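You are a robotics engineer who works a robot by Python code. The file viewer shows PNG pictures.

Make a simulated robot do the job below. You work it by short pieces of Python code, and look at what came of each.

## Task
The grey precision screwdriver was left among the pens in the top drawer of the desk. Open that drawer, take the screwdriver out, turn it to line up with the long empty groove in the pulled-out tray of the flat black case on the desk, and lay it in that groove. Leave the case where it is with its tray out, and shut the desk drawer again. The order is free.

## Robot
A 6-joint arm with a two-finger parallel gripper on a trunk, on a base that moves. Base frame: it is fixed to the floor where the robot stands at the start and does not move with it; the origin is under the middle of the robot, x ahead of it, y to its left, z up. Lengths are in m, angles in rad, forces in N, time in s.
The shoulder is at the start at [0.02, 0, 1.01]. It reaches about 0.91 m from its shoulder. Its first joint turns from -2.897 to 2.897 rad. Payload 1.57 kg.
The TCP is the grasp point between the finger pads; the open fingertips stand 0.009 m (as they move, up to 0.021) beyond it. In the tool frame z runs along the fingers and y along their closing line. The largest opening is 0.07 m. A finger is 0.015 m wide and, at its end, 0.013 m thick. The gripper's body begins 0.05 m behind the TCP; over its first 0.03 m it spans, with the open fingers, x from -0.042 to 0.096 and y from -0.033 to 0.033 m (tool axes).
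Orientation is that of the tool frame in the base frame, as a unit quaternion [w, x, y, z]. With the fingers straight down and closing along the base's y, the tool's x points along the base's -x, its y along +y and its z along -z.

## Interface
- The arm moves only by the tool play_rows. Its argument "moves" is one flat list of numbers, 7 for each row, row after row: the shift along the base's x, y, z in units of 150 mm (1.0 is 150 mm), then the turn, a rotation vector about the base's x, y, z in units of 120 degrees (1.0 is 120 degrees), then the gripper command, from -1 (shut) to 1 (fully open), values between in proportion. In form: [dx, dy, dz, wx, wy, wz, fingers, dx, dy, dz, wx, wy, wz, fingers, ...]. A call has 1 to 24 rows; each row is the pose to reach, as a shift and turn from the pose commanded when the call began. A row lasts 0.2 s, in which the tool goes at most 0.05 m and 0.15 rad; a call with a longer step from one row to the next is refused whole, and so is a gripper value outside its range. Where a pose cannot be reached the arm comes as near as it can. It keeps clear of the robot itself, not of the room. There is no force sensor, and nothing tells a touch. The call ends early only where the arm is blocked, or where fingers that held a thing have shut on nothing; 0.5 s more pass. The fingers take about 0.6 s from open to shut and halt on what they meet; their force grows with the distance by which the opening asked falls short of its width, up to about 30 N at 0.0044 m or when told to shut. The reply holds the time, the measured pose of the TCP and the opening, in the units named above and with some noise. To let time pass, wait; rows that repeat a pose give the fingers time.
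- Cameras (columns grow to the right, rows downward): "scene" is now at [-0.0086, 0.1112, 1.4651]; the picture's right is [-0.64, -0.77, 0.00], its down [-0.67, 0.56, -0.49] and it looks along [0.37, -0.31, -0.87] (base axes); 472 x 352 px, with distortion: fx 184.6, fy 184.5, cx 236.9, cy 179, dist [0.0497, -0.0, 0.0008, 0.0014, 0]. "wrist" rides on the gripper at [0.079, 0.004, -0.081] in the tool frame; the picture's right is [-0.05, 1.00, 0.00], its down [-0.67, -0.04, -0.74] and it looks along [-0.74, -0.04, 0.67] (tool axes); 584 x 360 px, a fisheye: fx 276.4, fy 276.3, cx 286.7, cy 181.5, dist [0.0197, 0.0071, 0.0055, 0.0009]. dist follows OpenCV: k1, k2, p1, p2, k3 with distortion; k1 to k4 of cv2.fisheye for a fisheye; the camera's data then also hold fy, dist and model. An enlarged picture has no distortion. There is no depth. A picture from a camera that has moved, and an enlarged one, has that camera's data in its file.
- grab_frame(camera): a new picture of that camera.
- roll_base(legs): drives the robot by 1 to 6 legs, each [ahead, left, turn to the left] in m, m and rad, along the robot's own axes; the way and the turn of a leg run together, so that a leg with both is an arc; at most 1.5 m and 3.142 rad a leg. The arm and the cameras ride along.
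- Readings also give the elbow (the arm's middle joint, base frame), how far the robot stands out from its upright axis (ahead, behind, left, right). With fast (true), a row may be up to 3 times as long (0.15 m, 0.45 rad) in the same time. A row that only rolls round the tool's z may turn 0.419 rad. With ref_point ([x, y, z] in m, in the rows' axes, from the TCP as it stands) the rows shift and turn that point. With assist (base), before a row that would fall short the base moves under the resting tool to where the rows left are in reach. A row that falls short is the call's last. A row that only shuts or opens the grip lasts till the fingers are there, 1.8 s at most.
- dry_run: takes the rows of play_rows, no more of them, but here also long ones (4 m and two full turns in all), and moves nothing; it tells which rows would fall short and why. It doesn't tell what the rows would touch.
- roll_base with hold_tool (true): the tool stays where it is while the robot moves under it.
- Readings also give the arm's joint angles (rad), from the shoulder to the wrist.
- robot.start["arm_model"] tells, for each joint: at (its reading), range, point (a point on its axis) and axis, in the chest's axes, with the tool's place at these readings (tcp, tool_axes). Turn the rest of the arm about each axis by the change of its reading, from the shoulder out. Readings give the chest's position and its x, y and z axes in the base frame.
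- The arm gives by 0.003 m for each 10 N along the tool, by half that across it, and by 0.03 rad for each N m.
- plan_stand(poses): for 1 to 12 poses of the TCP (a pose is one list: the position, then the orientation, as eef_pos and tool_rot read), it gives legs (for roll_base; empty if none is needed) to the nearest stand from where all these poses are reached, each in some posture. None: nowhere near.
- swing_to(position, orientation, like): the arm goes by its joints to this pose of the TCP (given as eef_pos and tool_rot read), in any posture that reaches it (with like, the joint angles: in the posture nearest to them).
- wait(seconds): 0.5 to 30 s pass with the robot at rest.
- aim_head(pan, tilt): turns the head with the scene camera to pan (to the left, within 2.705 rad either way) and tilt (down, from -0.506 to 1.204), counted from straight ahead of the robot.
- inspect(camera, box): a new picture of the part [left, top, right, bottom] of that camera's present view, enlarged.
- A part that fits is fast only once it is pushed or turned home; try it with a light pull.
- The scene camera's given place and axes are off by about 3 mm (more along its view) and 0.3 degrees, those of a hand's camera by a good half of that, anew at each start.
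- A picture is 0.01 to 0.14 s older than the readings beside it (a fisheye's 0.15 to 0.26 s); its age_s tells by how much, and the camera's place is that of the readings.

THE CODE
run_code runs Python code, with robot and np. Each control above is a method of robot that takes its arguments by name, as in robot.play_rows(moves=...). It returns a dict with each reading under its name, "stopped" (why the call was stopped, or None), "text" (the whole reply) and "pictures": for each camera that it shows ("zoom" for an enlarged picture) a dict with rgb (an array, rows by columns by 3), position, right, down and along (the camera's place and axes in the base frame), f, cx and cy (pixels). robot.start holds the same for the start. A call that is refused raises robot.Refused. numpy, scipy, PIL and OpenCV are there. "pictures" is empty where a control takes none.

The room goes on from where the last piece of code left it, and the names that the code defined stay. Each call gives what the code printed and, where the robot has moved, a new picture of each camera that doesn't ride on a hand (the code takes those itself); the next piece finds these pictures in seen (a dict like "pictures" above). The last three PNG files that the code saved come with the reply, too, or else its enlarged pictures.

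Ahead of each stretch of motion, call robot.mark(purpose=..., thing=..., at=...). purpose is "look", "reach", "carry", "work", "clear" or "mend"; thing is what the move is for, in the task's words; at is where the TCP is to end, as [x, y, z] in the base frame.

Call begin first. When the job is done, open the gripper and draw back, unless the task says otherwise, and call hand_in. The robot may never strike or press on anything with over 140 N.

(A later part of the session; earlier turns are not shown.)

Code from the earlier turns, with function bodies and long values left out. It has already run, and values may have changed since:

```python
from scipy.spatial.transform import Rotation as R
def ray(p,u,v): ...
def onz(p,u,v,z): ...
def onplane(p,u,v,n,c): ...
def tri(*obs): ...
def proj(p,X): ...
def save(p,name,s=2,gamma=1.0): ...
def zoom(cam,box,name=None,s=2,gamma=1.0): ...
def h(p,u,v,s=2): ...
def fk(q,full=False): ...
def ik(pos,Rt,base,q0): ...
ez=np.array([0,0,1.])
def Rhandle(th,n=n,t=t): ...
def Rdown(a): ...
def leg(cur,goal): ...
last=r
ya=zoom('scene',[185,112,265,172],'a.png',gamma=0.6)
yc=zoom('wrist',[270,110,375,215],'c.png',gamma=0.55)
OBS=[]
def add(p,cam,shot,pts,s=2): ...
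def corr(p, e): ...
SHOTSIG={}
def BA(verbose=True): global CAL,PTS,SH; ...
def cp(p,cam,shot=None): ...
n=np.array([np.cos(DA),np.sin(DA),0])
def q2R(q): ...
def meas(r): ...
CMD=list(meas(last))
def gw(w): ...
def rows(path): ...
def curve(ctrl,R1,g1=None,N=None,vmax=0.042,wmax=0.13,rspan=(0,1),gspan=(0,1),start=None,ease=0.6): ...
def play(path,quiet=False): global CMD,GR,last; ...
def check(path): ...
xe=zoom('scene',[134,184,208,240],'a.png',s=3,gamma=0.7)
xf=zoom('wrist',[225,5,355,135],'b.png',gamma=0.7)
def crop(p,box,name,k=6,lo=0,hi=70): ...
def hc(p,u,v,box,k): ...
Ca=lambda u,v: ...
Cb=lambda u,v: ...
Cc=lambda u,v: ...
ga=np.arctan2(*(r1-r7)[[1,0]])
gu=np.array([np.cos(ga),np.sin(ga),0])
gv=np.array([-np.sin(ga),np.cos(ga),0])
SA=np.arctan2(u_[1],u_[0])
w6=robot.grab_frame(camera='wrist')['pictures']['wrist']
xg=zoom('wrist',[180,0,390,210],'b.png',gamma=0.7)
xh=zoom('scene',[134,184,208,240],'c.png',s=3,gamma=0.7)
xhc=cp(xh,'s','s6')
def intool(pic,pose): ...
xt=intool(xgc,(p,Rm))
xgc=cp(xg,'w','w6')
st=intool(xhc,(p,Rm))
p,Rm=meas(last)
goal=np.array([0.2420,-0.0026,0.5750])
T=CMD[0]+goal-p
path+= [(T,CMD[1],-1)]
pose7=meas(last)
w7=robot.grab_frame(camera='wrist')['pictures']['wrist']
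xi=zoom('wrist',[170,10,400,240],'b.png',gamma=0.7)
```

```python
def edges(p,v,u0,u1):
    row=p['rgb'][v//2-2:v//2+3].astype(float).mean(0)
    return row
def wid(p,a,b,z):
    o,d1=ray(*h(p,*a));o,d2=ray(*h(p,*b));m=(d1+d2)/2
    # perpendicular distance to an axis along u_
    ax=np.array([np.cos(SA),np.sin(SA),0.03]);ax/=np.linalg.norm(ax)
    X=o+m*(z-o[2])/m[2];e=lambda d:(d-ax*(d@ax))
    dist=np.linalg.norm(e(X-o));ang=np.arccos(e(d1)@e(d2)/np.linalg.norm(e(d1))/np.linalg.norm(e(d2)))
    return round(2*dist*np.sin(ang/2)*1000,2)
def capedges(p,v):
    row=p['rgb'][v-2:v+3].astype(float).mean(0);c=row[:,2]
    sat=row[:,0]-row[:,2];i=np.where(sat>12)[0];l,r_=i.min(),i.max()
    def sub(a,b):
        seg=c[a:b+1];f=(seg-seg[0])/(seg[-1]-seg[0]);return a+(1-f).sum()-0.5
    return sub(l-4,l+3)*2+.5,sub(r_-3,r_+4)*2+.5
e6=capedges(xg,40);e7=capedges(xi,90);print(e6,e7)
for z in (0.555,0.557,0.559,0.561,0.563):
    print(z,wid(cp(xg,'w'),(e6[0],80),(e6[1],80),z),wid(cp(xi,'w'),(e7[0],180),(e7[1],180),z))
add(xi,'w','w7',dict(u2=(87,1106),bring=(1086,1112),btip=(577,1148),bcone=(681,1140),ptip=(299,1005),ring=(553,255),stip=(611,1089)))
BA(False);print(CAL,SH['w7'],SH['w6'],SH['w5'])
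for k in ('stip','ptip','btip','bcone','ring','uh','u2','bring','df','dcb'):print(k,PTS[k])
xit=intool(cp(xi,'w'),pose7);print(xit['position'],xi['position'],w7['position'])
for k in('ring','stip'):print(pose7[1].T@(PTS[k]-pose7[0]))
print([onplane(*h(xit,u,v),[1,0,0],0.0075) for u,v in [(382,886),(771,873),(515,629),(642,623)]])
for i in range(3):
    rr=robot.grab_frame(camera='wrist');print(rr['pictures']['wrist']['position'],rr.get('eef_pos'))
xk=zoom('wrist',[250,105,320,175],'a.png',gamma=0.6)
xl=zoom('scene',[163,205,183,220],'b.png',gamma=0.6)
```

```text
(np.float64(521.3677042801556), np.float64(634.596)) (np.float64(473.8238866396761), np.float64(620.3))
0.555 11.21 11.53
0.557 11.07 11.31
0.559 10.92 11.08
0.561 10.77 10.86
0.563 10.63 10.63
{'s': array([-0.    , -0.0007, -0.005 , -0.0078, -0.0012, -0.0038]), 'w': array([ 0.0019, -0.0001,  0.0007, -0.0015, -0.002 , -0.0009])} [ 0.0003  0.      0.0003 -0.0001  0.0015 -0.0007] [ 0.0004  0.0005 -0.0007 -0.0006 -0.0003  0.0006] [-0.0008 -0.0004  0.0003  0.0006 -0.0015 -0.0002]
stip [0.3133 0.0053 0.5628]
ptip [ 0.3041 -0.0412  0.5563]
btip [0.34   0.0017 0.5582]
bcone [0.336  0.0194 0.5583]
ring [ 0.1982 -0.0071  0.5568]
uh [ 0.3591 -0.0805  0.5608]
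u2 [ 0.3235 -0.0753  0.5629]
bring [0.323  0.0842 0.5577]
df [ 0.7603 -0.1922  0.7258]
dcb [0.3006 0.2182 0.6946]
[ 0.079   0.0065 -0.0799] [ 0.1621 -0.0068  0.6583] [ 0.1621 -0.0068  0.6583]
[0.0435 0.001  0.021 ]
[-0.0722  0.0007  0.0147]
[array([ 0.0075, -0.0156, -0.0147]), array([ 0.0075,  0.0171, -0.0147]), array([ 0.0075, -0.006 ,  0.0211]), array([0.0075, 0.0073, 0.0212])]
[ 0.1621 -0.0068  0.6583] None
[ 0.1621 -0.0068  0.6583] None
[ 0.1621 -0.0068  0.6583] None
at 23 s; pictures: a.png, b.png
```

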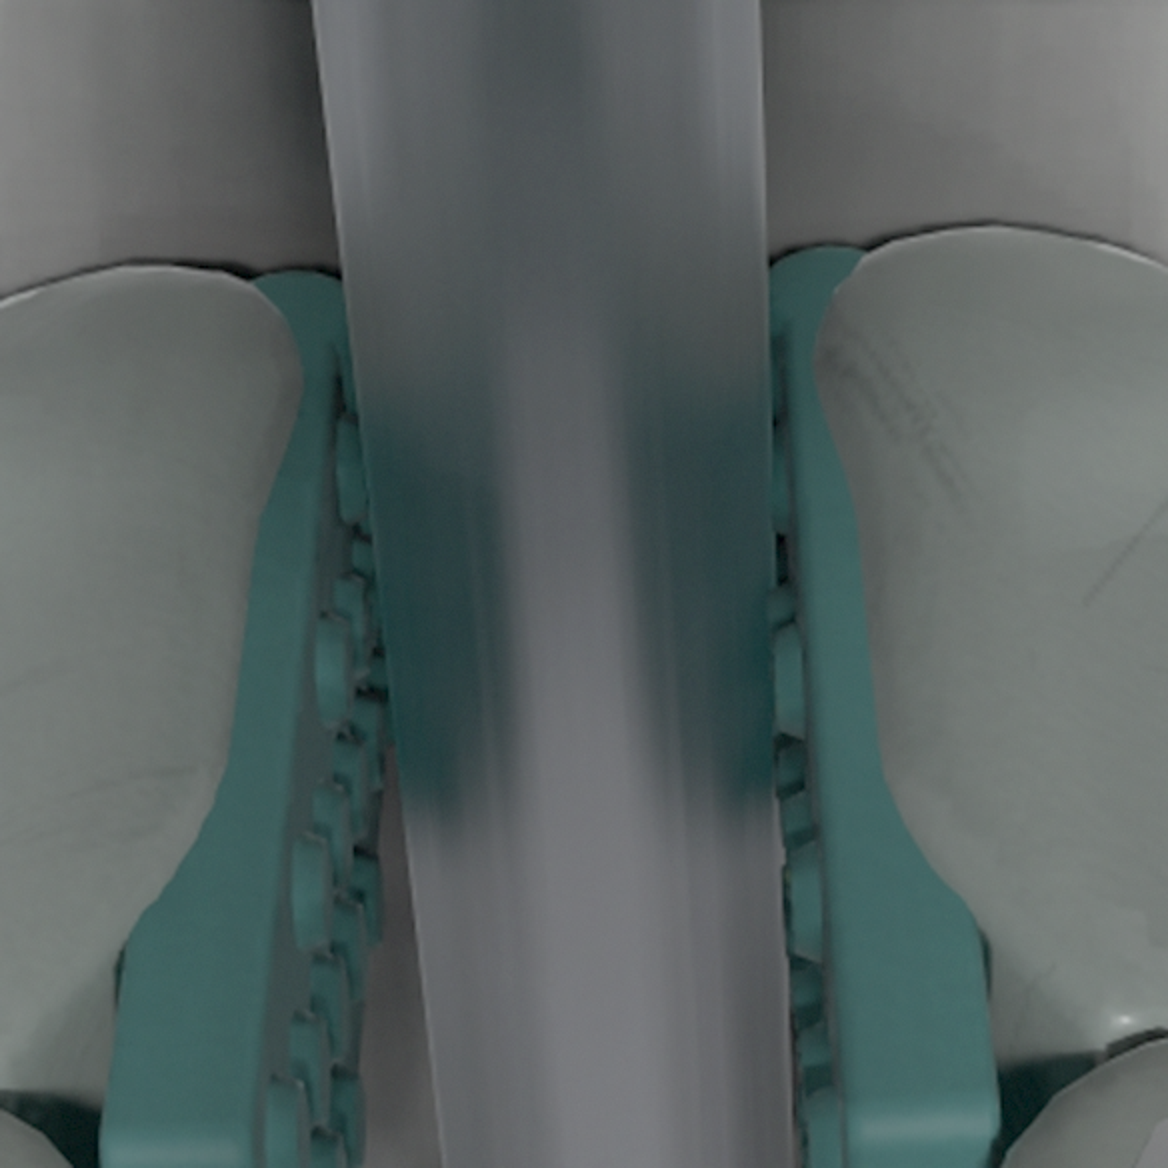

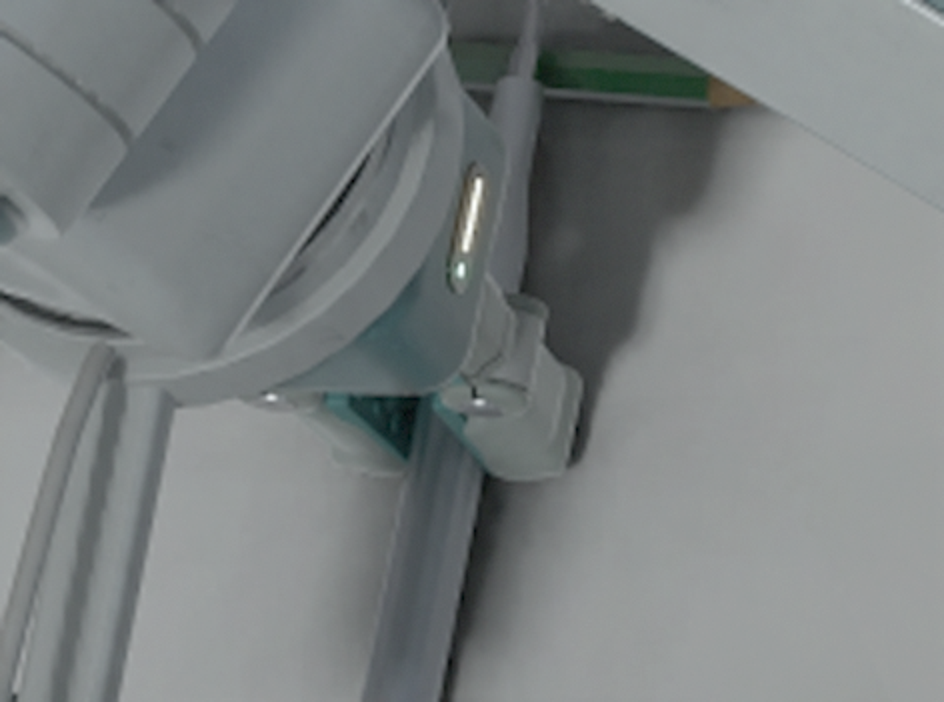

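```python
ycc=cp(yc,'w','w1');yac=cp(ya,'s','s1')
fc=tri(Ca(740,693),Cc(474,190))[0];print(fc)
GC=fc-gu*0.0732-gv*0.009;print(GC)
PL=GC-gu*0.009;PL[2]=0.751
robot.mark(purpose='carry',thing='grey precision screwdriver (to the long groove in the tray)',at=PL.tolist())
path=curve([CMD[0]+ez*0.04],CMD[1],-1,vmax=0.02)
r=play(path)
xm=zoom('wrist',[170,10,400,240],'b.png',gamma=0.7);print(xm['position'])
```

```text
[ 0.7618 -0.1735  0.7216]
[ 0.688  -0.174   0.7216]
time_s: 24.5
eef_pos: [0.2412, -0.0016, 0.6161]
tool_rot: [-0.001, -0.055, 0.998, -0.003]
width: 0.0113
joint angles: [-0.419, 1.065, 0.0, 1.883, -0.002, 0.199, 1.14]
elbow: [0.2053, -0.101, 1.1501]
joints allow a turn about the tool's z of: [1.92, -4.189]
robot x, y, heading: [0.0889, -0.435, 0.831]
stands out: [0.479, 0.366, 0.334, 0.317]
chest position: [0.0882, -0.431, 1.0096]
chest axes: [[0.6746, 0.7382, -0.0014], [-0.7382, 0.6746, -0.0016], [-0.0002, 0.0021, 1.0]]
head pan, tilt: [-0.695, 1.061]
err [ 0.0005 -0.0009  0.0002] [-0.0061  0.0017 -0.0014] width 0.0113
[ 0.1618 -0.0042  0.6965]
at 24 s; pictures: scene, b.png
```

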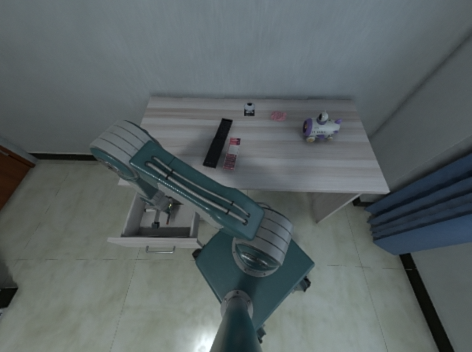

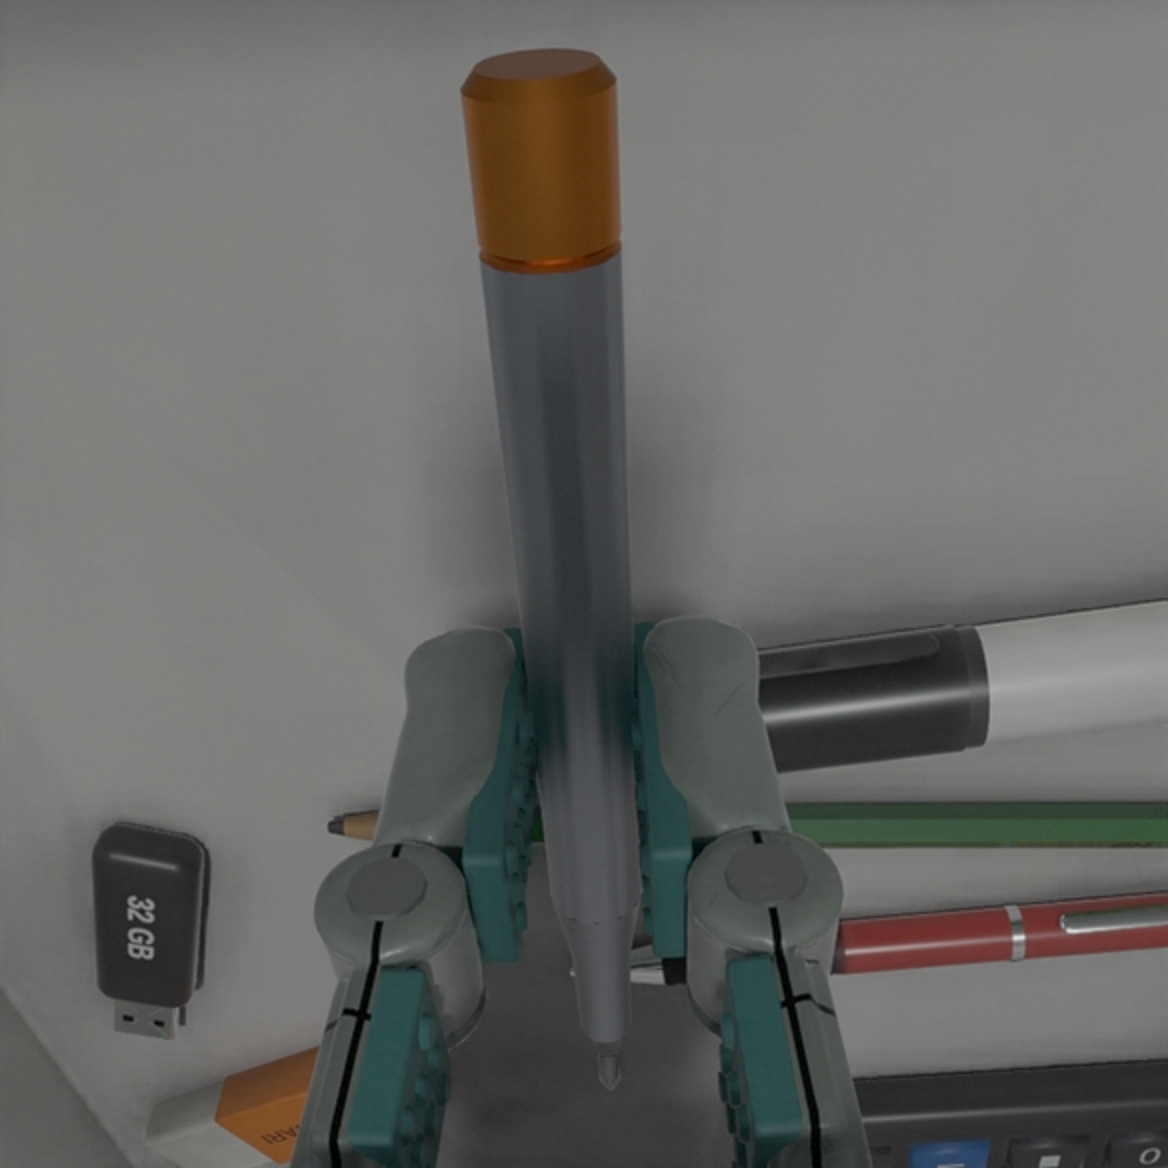

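```python
import time
RG_=R.from_rotvec(gv*np.radians(2.3)).as_matrix()@Rdown(ga)
AB=PL.copy();AB[2]=0.782
path=curve([(0.222,-0.004,0.80),(0.19,0.0,0.87),(0.56,-0.16,0.85),AB],RG_,-1,rspan=(0.15,0.95),vmax=0.04,ease=0.85)
tipT=np.array([-0.073,0,0.015])
for p_,R_,g_ in path:
    X=p_+R_@tipT;print(p_,'tip past edge',round((X-PTS['dc'])@n,3),'over desk',round(X[2]-0.718,3))
ok=all(((p_+R_@tipT-PTS['dc'])@n<-0.01) or (p_+R_@tipT)[2]>0.745 for p_,R_,g_ in path)
d=robot.dry_run(moves=rows(path))['text'];print(ok,d)
if ok and 'every row' in d:
    r=play(path);time.sleep(0.3);pose8=meas(last)
    w8=robot.grab_frame(camera='wrist')['pictures']['wrist'];save(w8,'a.png',2,0.6)
    xn=zoom('wrist',[170,10,400,240],'b.png',gamma=0.55)
    xo=zoom('scene',[195,105,255,150],'c.png',s=3,gamma=0.6)
```

```text
[ 0.24   -0.0008  0.6227] tip past edge -0.012 over desk -0.11
[ 0.2387 -0.001   0.6348] tip past edge -0.014 over desk -0.098
[ 0.2369 -0.0013  0.6516] tip past edge -0.016 over desk -0.081
[ 0.2348 -0.0019  0.6727] tip past edge -0.018 over desk -0.06
[ 0.2331 -0.0029  0.6977] tip past edge -0.02 over desk -0.035
[ 0.2332 -0.0051  0.7261] tip past edge -0.02 over desk -0.007
[ 0.2381 -0.0096  0.7566] tip past edge -0.015 over desk 0.023
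[ 0.2525 -0.0182  0.7856] tip past edge -0.002 over desk 0.052
[ 0.2773 -0.0306  0.8077] tip past edge 0.021 over desk 0.074
[ 0.3084 -0.0449  0.8217] tip past edge 0.05 over desk 0.088
[ 0.3424 -0.0597  0.8298] tip past edge 0.082 over desk 0.096
[ 0.3778 -0.0744  0.8338] tip past edge 0.115 over desk 0.1
[ 0.4135 -0.0888  0.8351] tip past edge 0.149 over desk 0.101
[ 0.4489 -0.1025  0.8341] tip past edge 0.182 over desk 0.099
[ 0.4835 -0.1155  0.8315] tip past edge 0.215 over desk 0.097
[ 0.5168 -0.1275  0.8276] tip past edge 0.247 over desk 0.092
[ 0.5483 -0.1384  0.8226] tip past edge 0.276 over desk 0.087
[ 0.5776 -0.1479  0.8168] tip past edge 0.304 over desk 0.081
[ 0.6041 -0.156   0.8103] tip past edge 0.329 over desk 0.075
[ 0.6274 -0.1625  0.8035] tip past edge 0.352 over desk 0.068
[ 0.6469 -0.1673  0.7968] tip past edge 0.37 over desk 0.061
[ 0.6623 -0.1705  0.7904] tip past edge 0.385 over desk 0.055
[ 0.6731 -0.1723  0.7853] tip past edge 0.396 over desk 0.049
[ 0.6791 -0.173   0.782 ] tip past edge 0.402 over desk 0.046
True every row is in reach
time_s: 30.3
eef_pos: [0.6788, -0.1733, 0.7832]
tool_rot: [-0.022, 0.056, 0.998, 0.0]
width: 0.0113
joint angles: [0.435, 1.021, 0.0, 1.213, 0.023, 0.944, 0.496]
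elbow: [0.4056, -0.2938, 1.1673]
joints allow a turn about the tool's z of: [2.443, -3.491]
robot x, y, heading: [0.0888, -0.435, 0.831]
stands out: [0.654, 0.365, 0.333, 0.321]
chest position: [0.0896, -0.4341, 1.0088]
chest axes: [[0.6746, 0.7382, -0.0017], [-0.7382, 0.6746, 0.0005], [0.0015, 0.001, 1.0]]
head pan, tilt: [-0.695, 1.061]
err [-0.0003 -0.0003  0.0012] [-0.002   0.0041  0.0022] width 0.0113
at 30 s; pictures: scene, a.png, b.png, c.png
```

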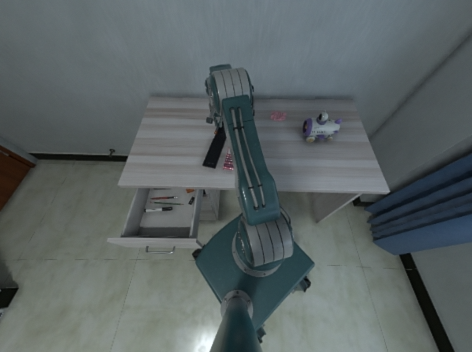

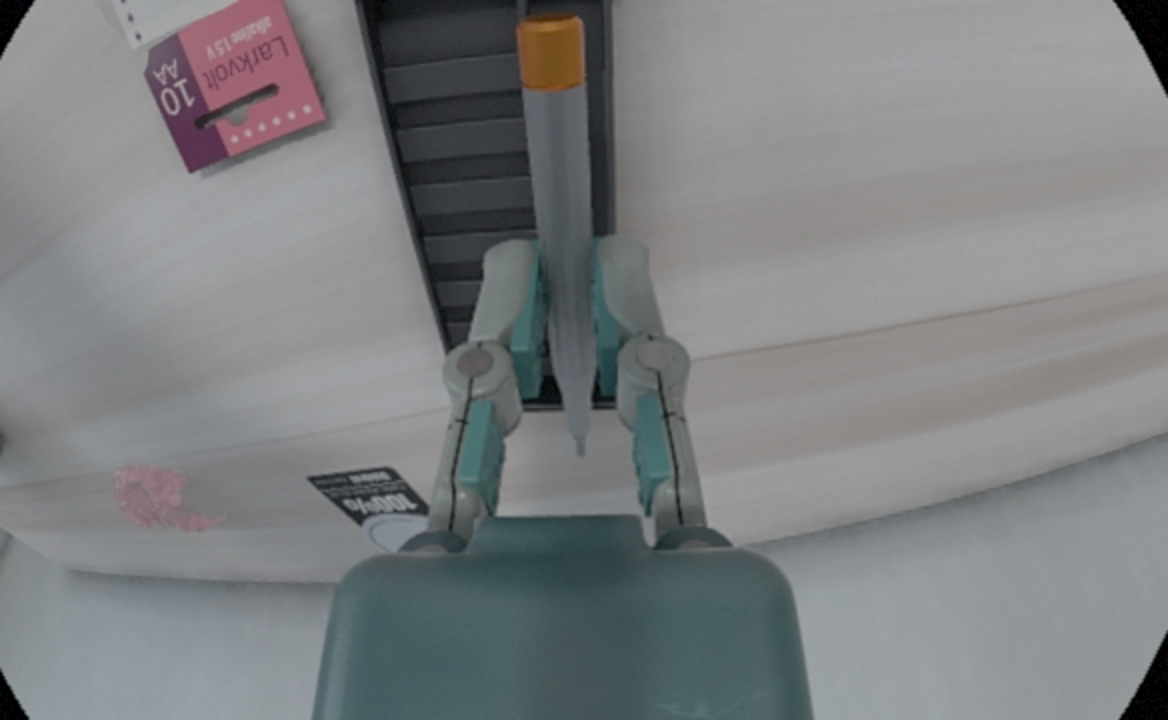

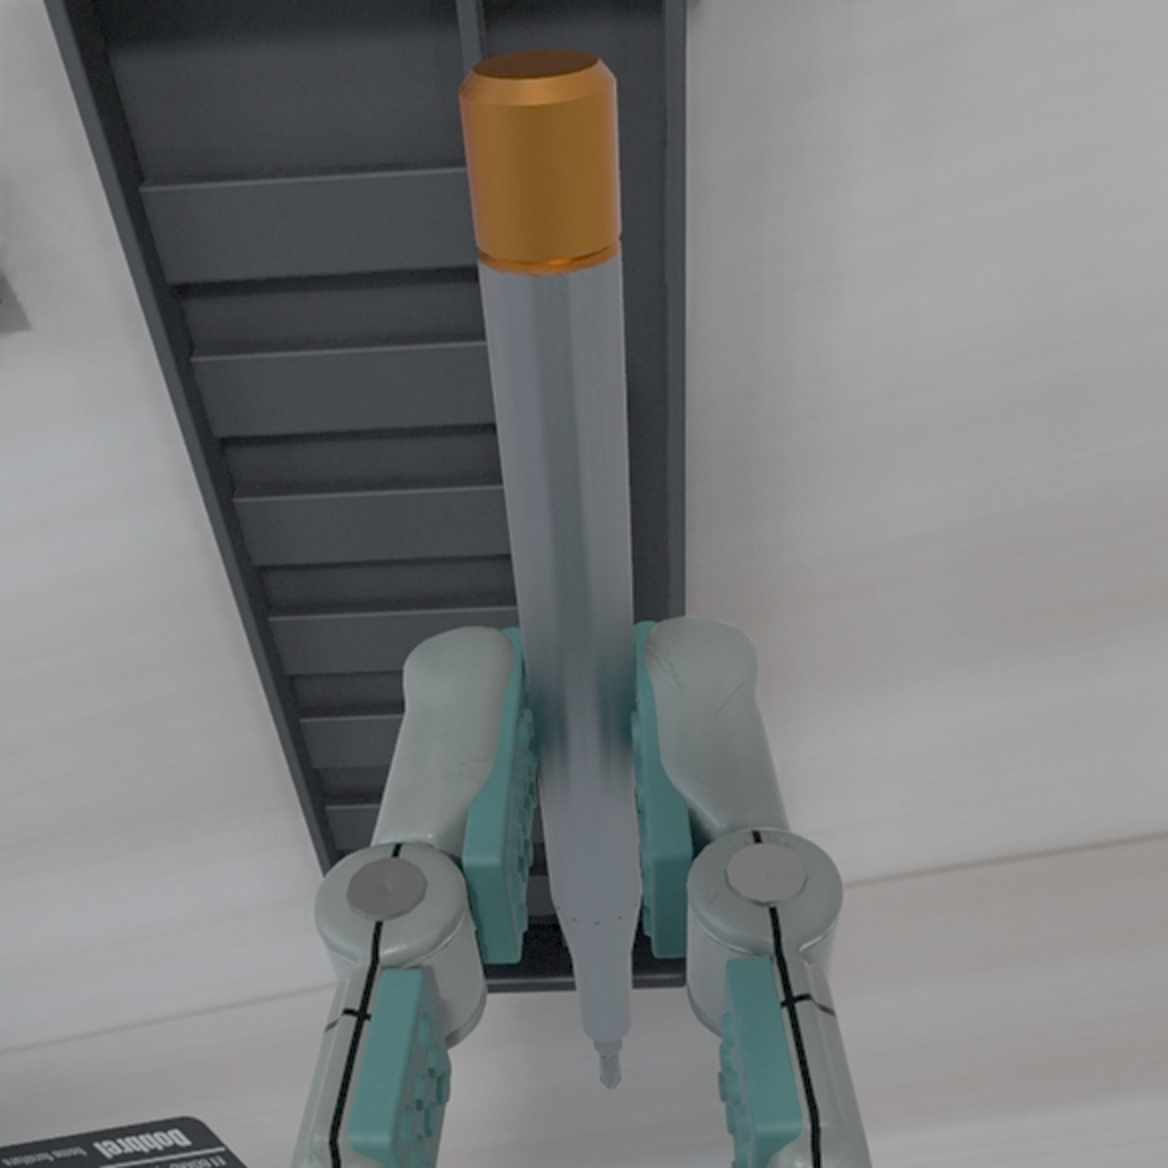

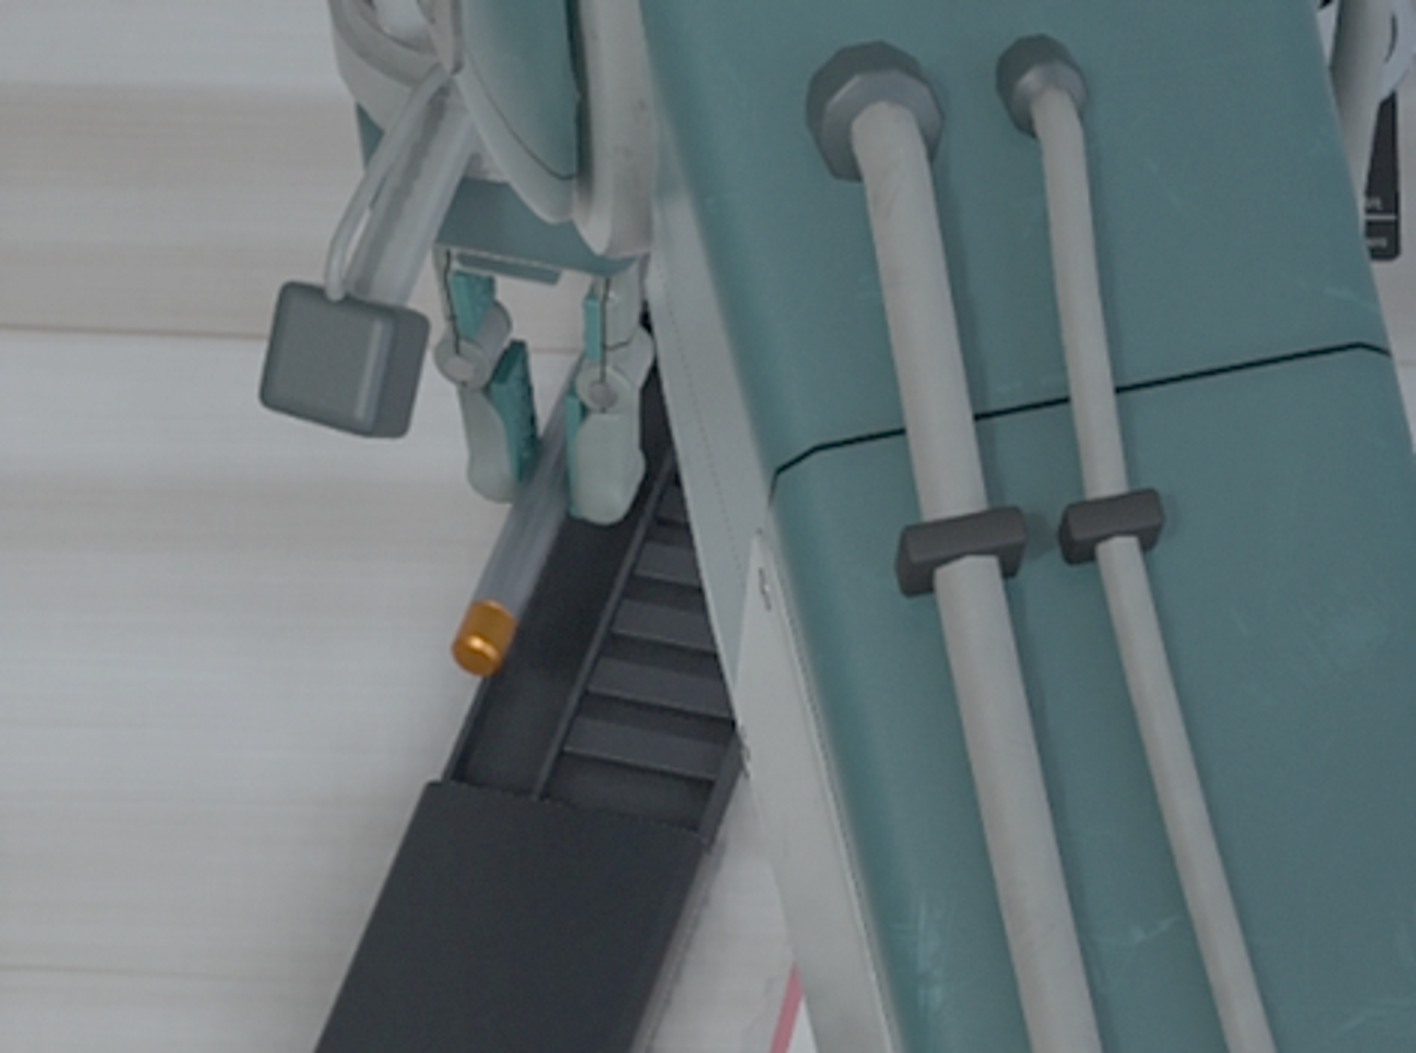

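```python
add(w8,'w','w8',dict(c1=(192,172),c2=(326,119),wd=(307,109),dot=(138,37)))
add(xn,'w','w8',dict(cap8=(536,65),fm8=(387,887),fp8=(766,874)))
add(xo,'s','s8',dict(cap8=(476,656),fm8=(602,392),fp8=(460,367),r7=(567,748)),s=3)
for nm,a,b in [('r7',Cb(348,752),Cc(345,880)),('r1',Ca(730,482),Cc(584,283)),('fc',Ca(740,693),Cc(474,190))]:
    OBS.append((nm,yc,'w','w1',a[1],a[2]));OBS.append((nm,ya,'s','s1',b[1],b[2]))
for k in ('w1','w2','w5','w6','w7','w8'):SHOTSIG[k]=[.0012]*3+[.002]*3
BA(False);print(CAL,SH['w8'],SH['s8'])
for k in ('cap8','fm8','fp8','r7','r1','fc','df','c1','c2','wd','dot','ep','stip','ring'):print(k,PTS[k])
fc=PTS['fc'];d=PTS['r1']-PTS['r7'];ga=np.arctan2(d[1],d[0]);print(ga)
gu=np.array([np.cos(ga),np.sin(ga),0]);gv=np.array([-np.sin(ga),np.cos(ga),0])
def G_(X): X=X-fc;return (np.array([X@gu,X@gv,X[2]])*1000).round(1)
xnc=cp(xn,'w','w8');z0_=fc[2]
print('outer wall inner top',[G_(onz(*h(xnc,u,v),z0_+0.007)) for u,v in [(665,20),(668,300),(671,600)]])
print('outer wall outer top',[G_(onz(*h(xnc,u,v),z0_+0.007)) for u,v in [(686,20),(686,300),(685,600)]])
print('divider',[G_(onz(*h(xnc,u,v),z0_+0.0046)) for u,v in [(457,10),(477,10),(566,947)]])
print('rib7 edge',G_(onz(*h(xnc,464,167),z0_+0.002)),G_(PTS['r7']))
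print('end floor',G_(onz(*h(xnc,540,916),z0_)),'end top',[G_(onz(*h(xnc,u,v),z0_+0.012)) for u,v in [(660,977),(660,988)]])
print('cap',G_(PTS['cap8']),'fingers',G_(PTS['fm8']),G_(PTS['fp8']),'tcp',G_(pose8[0]))
for dz in(-.002,0,.002):
    X=onz(*h(xnc,611,1090),PTS['cap8'][2]+dz);print('tip',G_(X),np.linalg.norm(X-PTS['cap8']))
```

```text
{'s': array([ 0.    , -0.0006, -0.004 , -0.0074, -0.0017, -0.0042]), 'w': array([ 0.0016, -0.0002,  0.0011, -0.0022, -0.0012, -0.001 ])} [-0.0003 -0.0001  0.0003 -0.0002  0.0001 -0.0004] [-0.0001 -0.0001 -0.      0.0003 -0.0004 -0.    ]
cap8 [ 0.6219 -0.1669  0.7692]
fm8 [ 0.669  -0.1876  0.8012]
fp8 [ 0.6713 -0.157   0.8024]
r7 [ 0.6375 -0.1794  0.7245]
r1 [ 0.7447 -0.1912  0.7239]
fc [ 0.7611 -0.1732  0.7218]
df [ 0.7598 -0.1918  0.7262]
c1 [ 0.6444 -0.2916  0.7232]
c2 [ 0.6421 -0.2372  0.7236]
wd [ 0.6377 -0.2418  0.7233]
dot [ 0.5973 -0.2898  0.7196]
ep [ 0.7657 -0.1712  0.7331]
stip [0.3134 0.0053 0.563 ]
ring [ 0.1984 -0.0072  0.5573]
-0.11000484704388798
outer wall inner top [array([-134.7,    1.5,    7. ]), array([-109.2,    1.5,    7. ]), array([-70.6,   1.5,   7. ])]
outer wall outer top [array([-134.6,    3.5,    7. ]), array([-109.1,    3.5,    7. ]), array([-70.5,   3.4,   7. ])]
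divider [array([-136.3,  -18.8,    4.6]), array([-136.2,  -16.9,    4.6]), array([  3. , -18.3,   4.6])]
rib7 edge [-122.3  -20.3    2. ] [-122.2  -19.8    2.7]
end floor [ -0.7 -23.    0. ] end top [array([ 3.5, -1.3, 12. ]), array([ 6.7, -1.3, 12. ])]
cap [-139.1   -9.    47.4] fingers [-89.9 -24.5  79.4] [-91.1   6.2  80.5] tcp [-81.8  -9.2  61.4]
tip [-10.3  -9.6  45.4] 0.12877239407708485
tip [-13.2  -9.5  47.4] 0.12583081905666157
tip [-16.2  -9.4  49.4] 0.12292115174355492
at 30 s; pictures: none, as the robot has not moved
```

```python
print('cam',G_(xnc['position']),'tcp from cam',G_(xnc['position']-pose8[1]@np.array([0.0787,0.006,-0.0804])))
T=CMD[0]+gv*0.0015+gu*0.0025-ez*0.026
Rn=R.from_rotvec(ez*0.003).as_matrix()@CMD[1]
r=play(curve([T],Rn,-1,N=4,ease=1.0),True);time.sleep(0.3);pose9=meas(last)
xp=zoom('wrist',[170,10,400,240],'a.png',gamma=0.55)
w9=robot.grab_frame(camera='wrist')['pictures']['wrist'];save(w9,'b.png',2,0.6)
xq=zoom('scene',[202,117,242,147],'c.png',s=3,gamma=0.55)
```

```text
cam [-156.6   -3.4  145.4] tcp from cam [-81.5  -9.7  61.6]
err [0.0006 0.0015 0.0005] [-0.0041  0.0042 -0.0027] width 0.0113
at 31 s; pictures: scene, a.png, b.png, c.png
```

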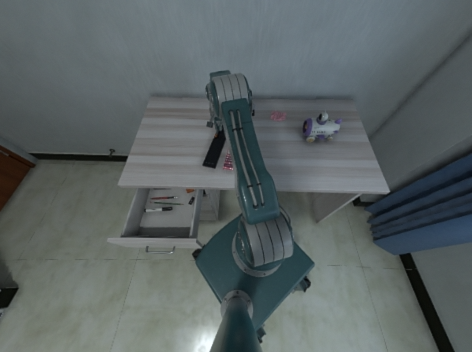

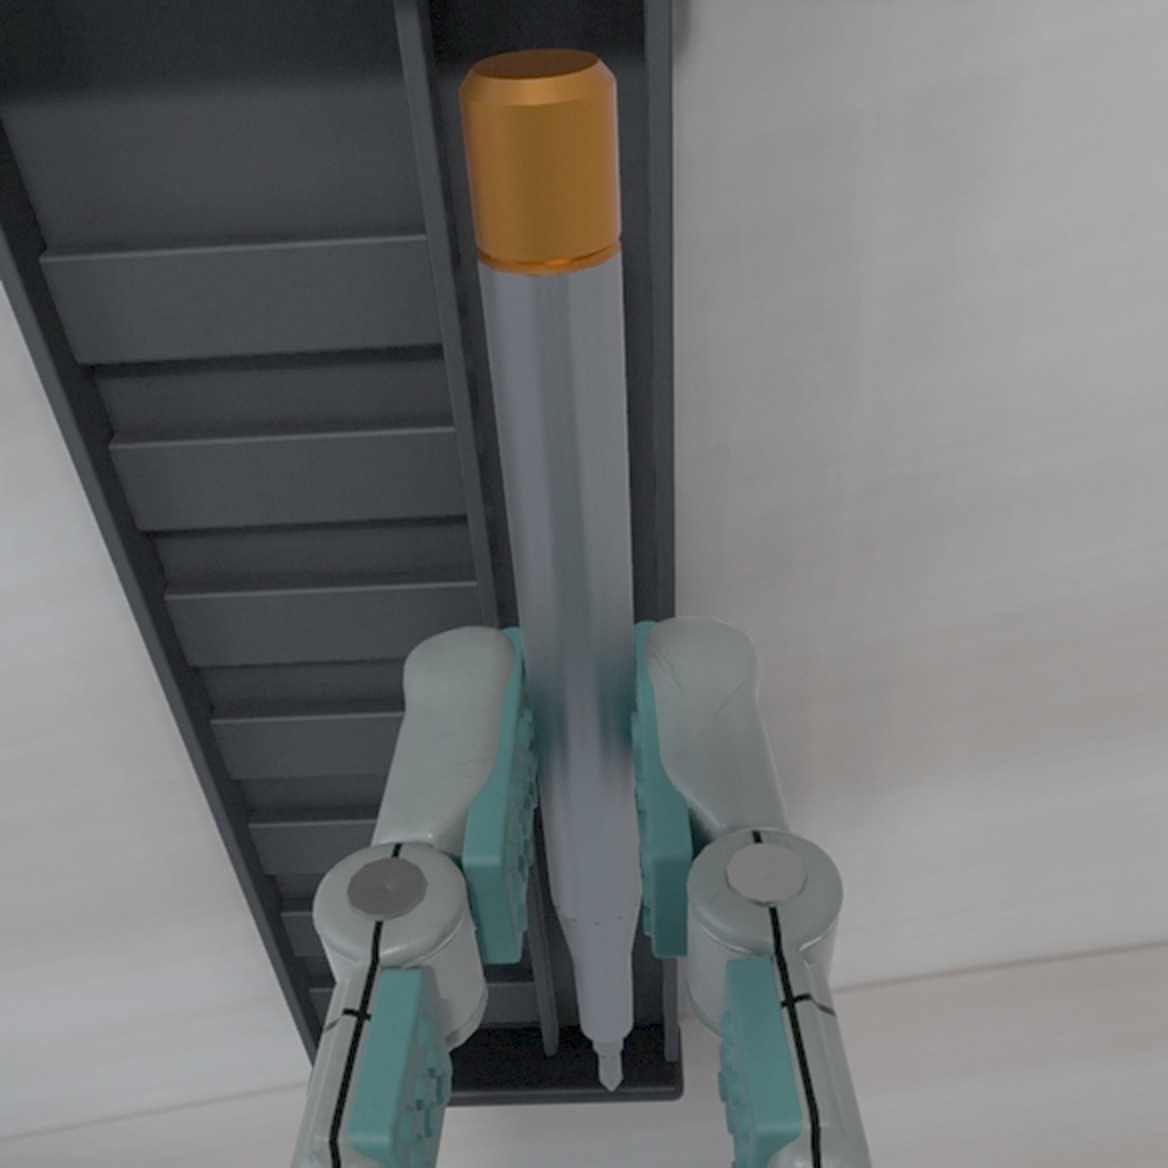

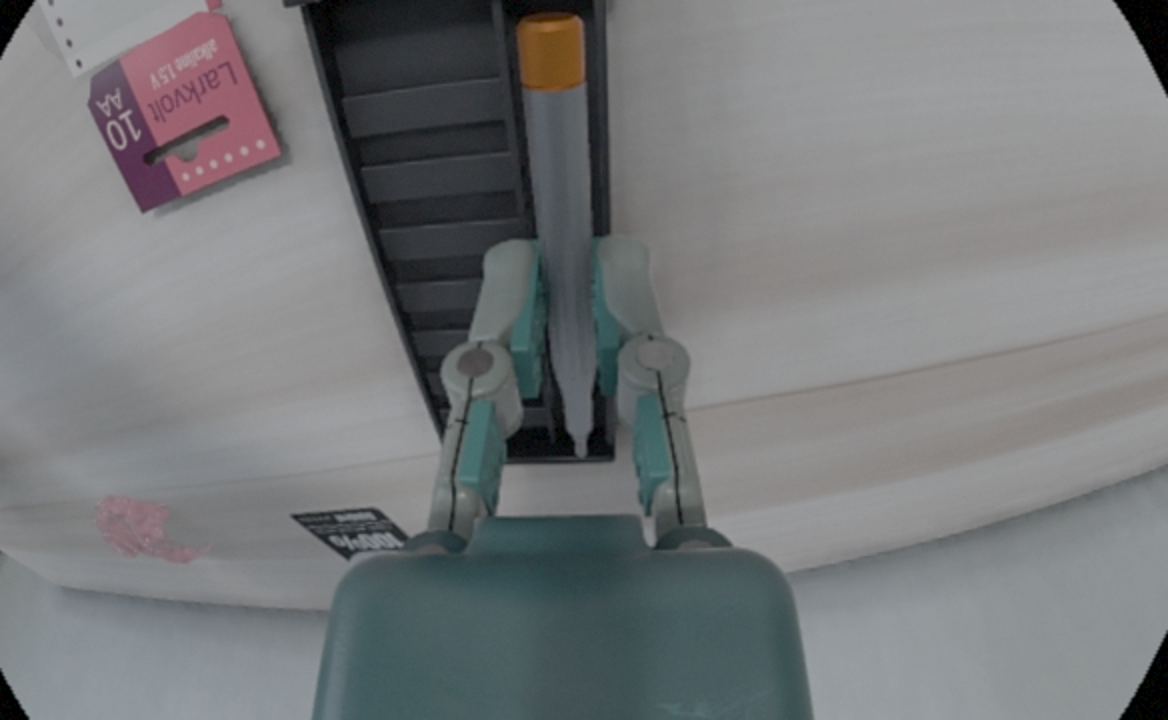

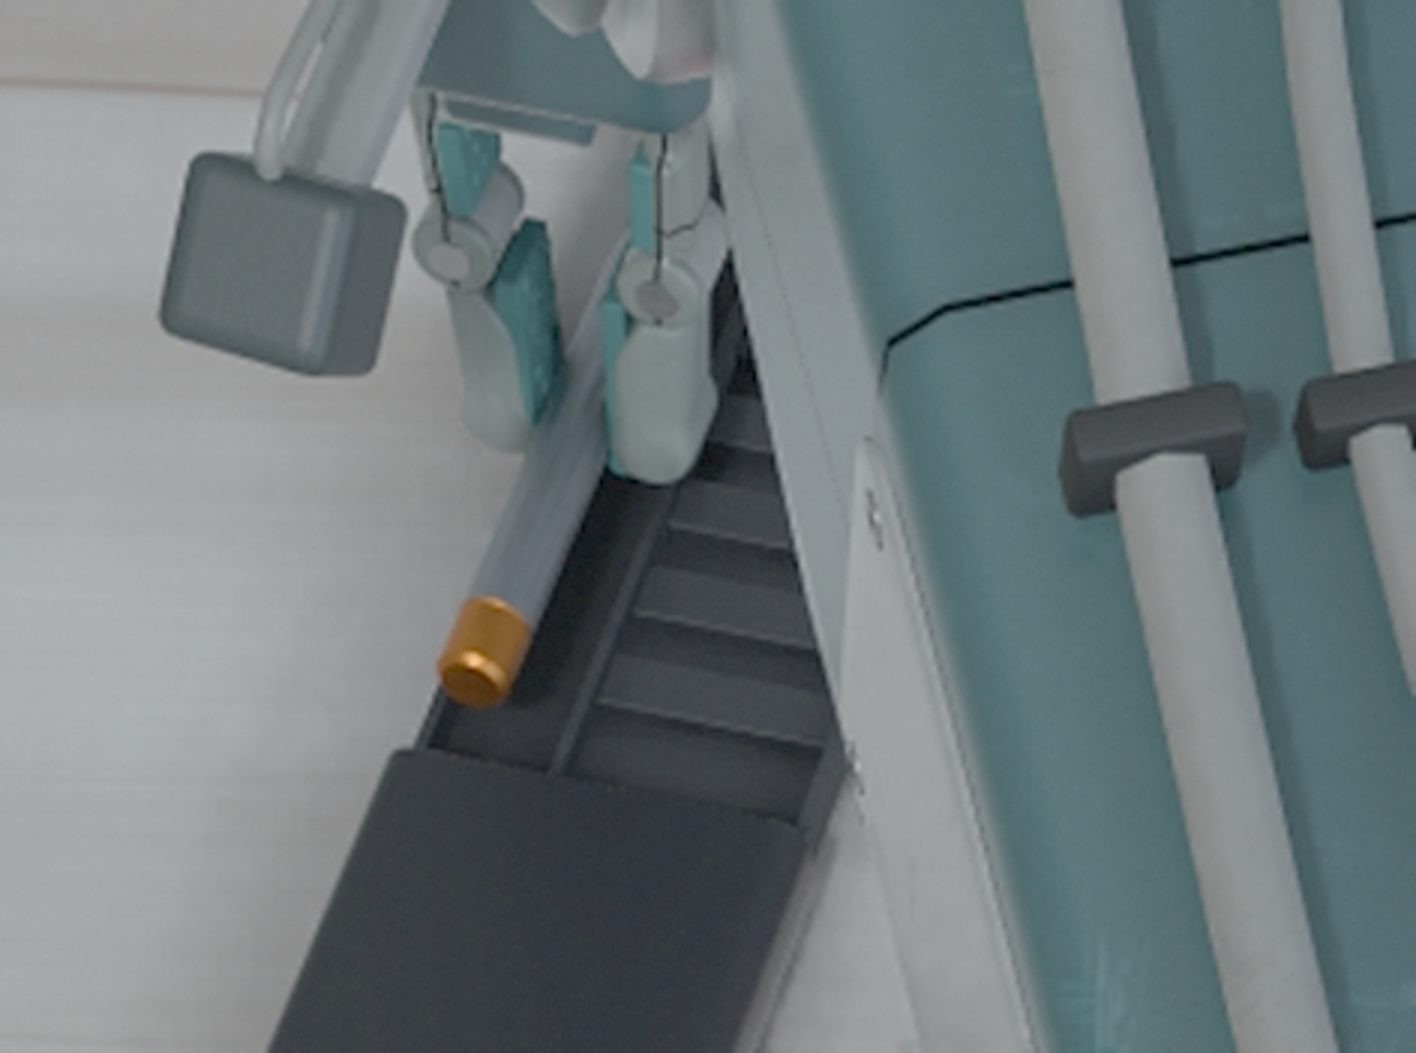

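```python
add(w9,'w','w9',dict(c1=(142,212),c2=(281,154),wd=(261,144),dot=(77,65)))
add(xp,'w','w9',dict(cap9=(536,65),r7=(427,235),df=(551,1055),ep=(681,1097),r7m=(41,258),r6m=(110,447),r5m=(165,596),r4m=(211,721)))
add(xn,'w','w8',dict(r7m=(140,187),r6m=(191,358),r5m=(233,499),r4m=(269,618)))
add(xq,'s','s9',dict(cap9=(473,680),r7=(603,700)),s=3)
SHOTSIG['w9']=[.0012]*3+[.002]*3
BA(False);print(CAL,SH['w9'])
fc=PTS['fc'];z0_=fc[2]
for k in ('cap8','cap9','r7','r1','df','ep','r7m','r4m'):print(k,G_(PTS[k]))
xpc=cp(xp,'w','w9')
print('outer wall inner top',[G_(onz(*h(xpc,u,v),z0_+0.007)) for u,v in [(645,20),(651,300),(657,600),(665,1060)]])
print('divider inner',[G_(onz(*h(xpc,u,v),z0_+0.0046)) for u,v in [(418,10),(455,300),(493,590),(556,1054)]])
print('floor end',[G_(onz(*h(xpc,u,v),z0_)) for u,v in [(570,1027),(655,1025)]])
print('tcp',G_(pose9[0]),G_(xpc['position']-pose9[1]@np.array([0.0787,0.006,-0.0804])))
for dz in(-.003,0,.002):
    X=onz(*h(xpc,612,1091),PTS['cap9'][2]+dz);print('tip',G_(X),np.linalg.norm(X-PTS['cap9']))
xqc=cp(xq,'s','s9')
print('sleeve',G_(onz(*h(xqc,500,765,3),z0_+0.013)))
print('finger pad corner',G_(tri(h(xpc,515,629),h(xqc,615,471,3))[0]))
```

```text
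{'s': array([ 0.0004, -0.0005, -0.0046, -0.0069, -0.0019, -0.0048]), 'w': array([ 0.0014, -0.0002,  0.0009, -0.0026, -0.0015, -0.0016])} [-0.0006 -0.0009 -0.0011  0.0008 -0.0005 -0.0001]
cap8 [-139.3   -9.5   47.1]
cap9 [-138.1   -7.7   21. ]
r7 [-122.5  -20.     2.6]
r1 [-14.3 -19.8   2. ]
df [  0.8 -18.8   4.6]
ep [ 4.4  2.5 11.3]
r7m [-122.6  -56.1    2.8]
r4m [-66.8 -57.2   0.1]
outer wall inner top [array([-138. ,    0.2,    7. ]), array([-117.3,    0.3,    7. ]), array([-86. ,   0.3,   7. ]), array([-0. ,  0.1,  7. ])]
divider inner [array([-139.3,  -17.8,    4.6]), array([-117.5,  -18. ,    4.6]), array([-86.8, -18. ,   4.6]), array([  0.8, -17.9,   4.6])]
floor end [array([ -0.4, -15.6,   0. ]), array([-0.3, -1.3,  0. ])]
tcp [-79.7  -6.2  34.5] [-80.4  -8.6  35.4]
tip [-7.7 -8.2 18. ] 0.1304016338480548
tip [-12.1  -8.   21. ] 0.12598218046134677
tip [-15.   -7.9  23. ] 0.12307527529121468
sleeve [-146.2  -13.1   13. ]
finger pad corner [-90.5 -14.3  17.3]
at 31 s; pictures: none, as the robot has not moved
```

```python
T=CMD[0]-gv*0.0007+gu*0.0008-ez*0.0078
r=play(curve([T],CMD[1],-1,N=2),True)
xr=zoom('wrist',[170,10,400,240],'a.png',gamma=0.55)
print(G_(meas(last)[0]),G_(cp(xr,'w')['position']))
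xs=zoom('scene',[202,117,242,147],'c.png',s=3,gamma=0.55)
```

```text
err [ 0.0005 -0.0001  0.002 ] [-0.0021  0.0021 -0.0008] width 0.0113
[-78.8  -8.6  28.2] [-154.7   -2.3  110.2]
at 32 s; pictures: scene, a.png, c.png
```

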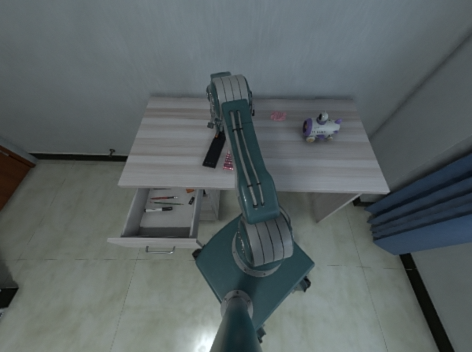

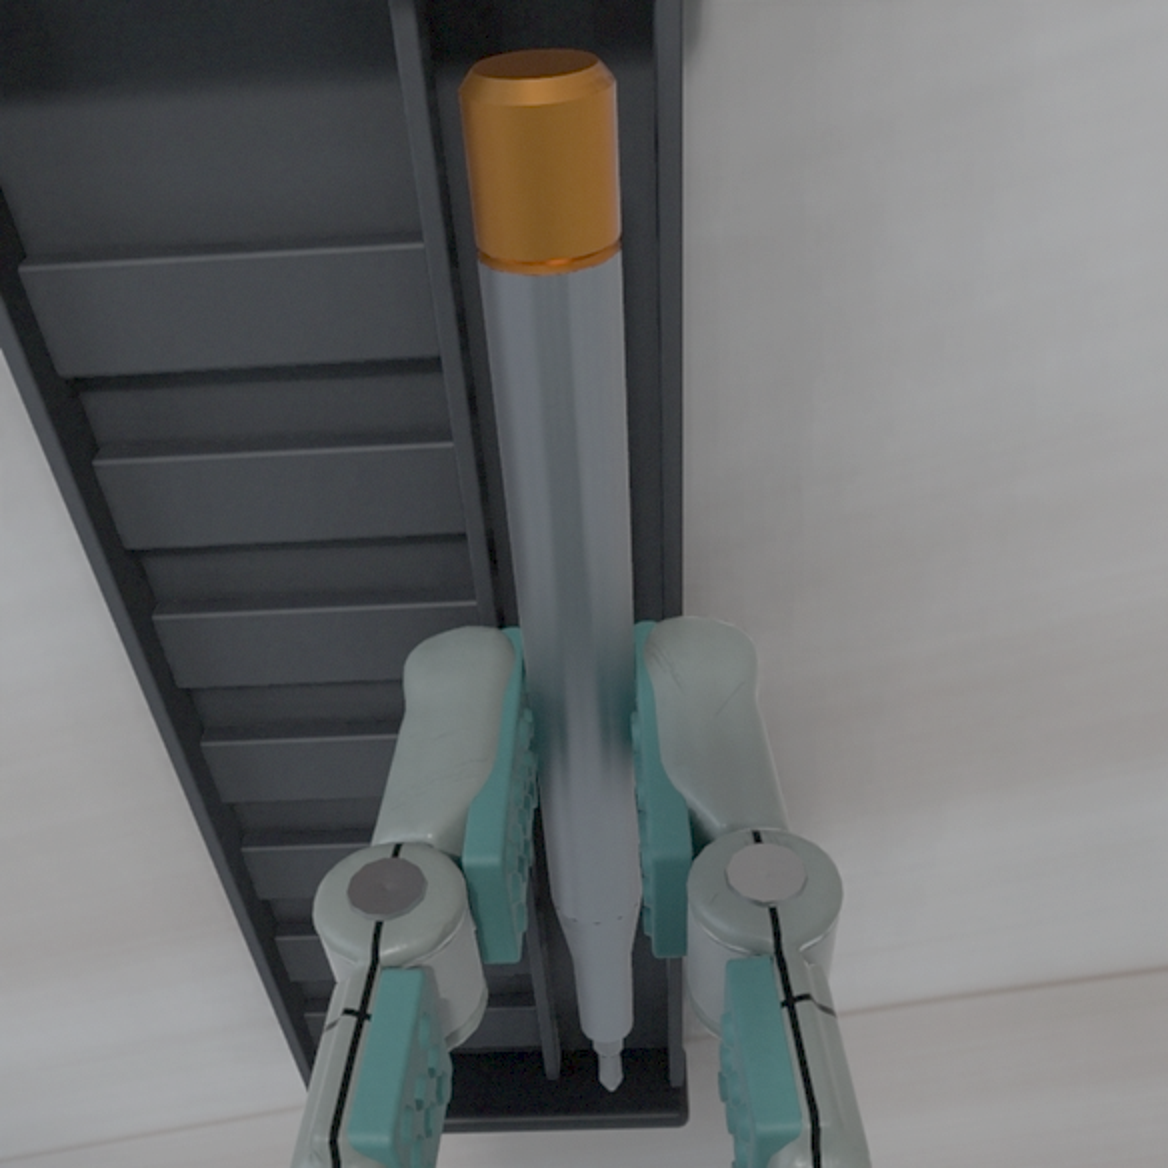

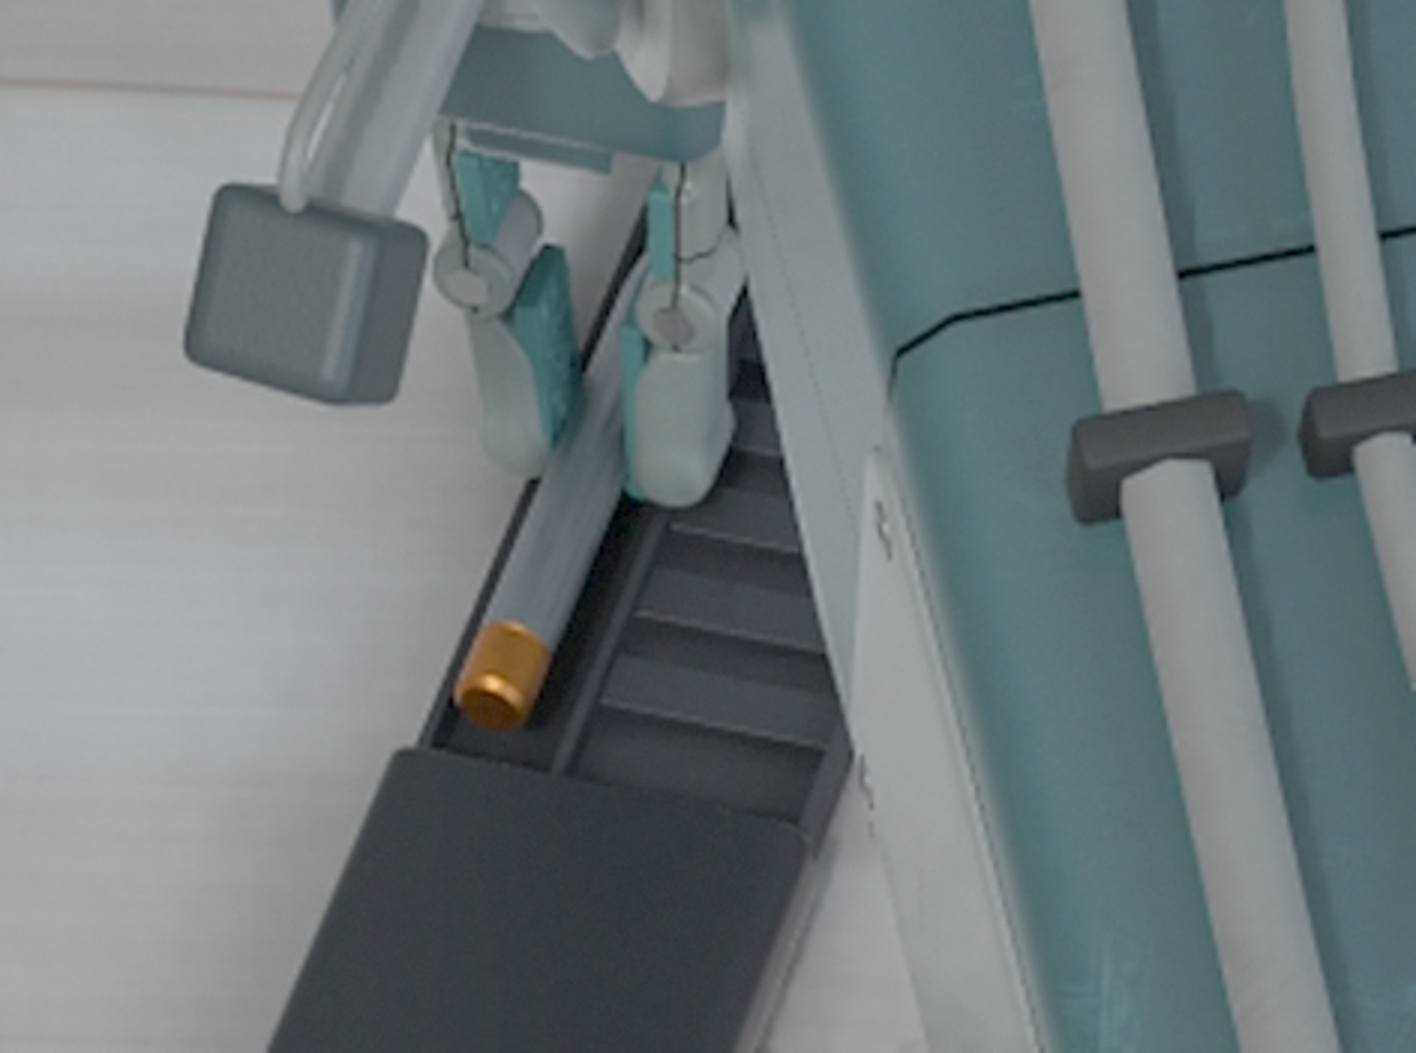

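```python
P0=CMD[0].copy()
robot.mark(purpose='clear',thing='grey precision screwdriver (in the groove)',at=(P0+ez*0.035).tolist())
path=[(P0+ez*0.0006,CMD[1],gw(0.016)),(P0+ez*0.001,CMD[1],gw(0.02)),(P0+ez*0.003,CMD[1],gw(0.02)),(P0+ez*0.015,CMD[1],gw(0.026)),(P0+ez*0.035-gu*0.004,CMD[1],gw(0.03))]
r=play(path,True);time.sleep(0.3)
xt_=zoom('wrist',[170,5,400,235],'a.png',gamma=0.55)
xu=zoom('scene',[202,117,242,147],'c.png',s=3,gamma=0.55)
```

```text
err [ 0.    -0.002 -0.001] [-0.0022  0.0001 -0.0008] width 0.0298
at 34 s; pictures: scene, a.png, c.png
```

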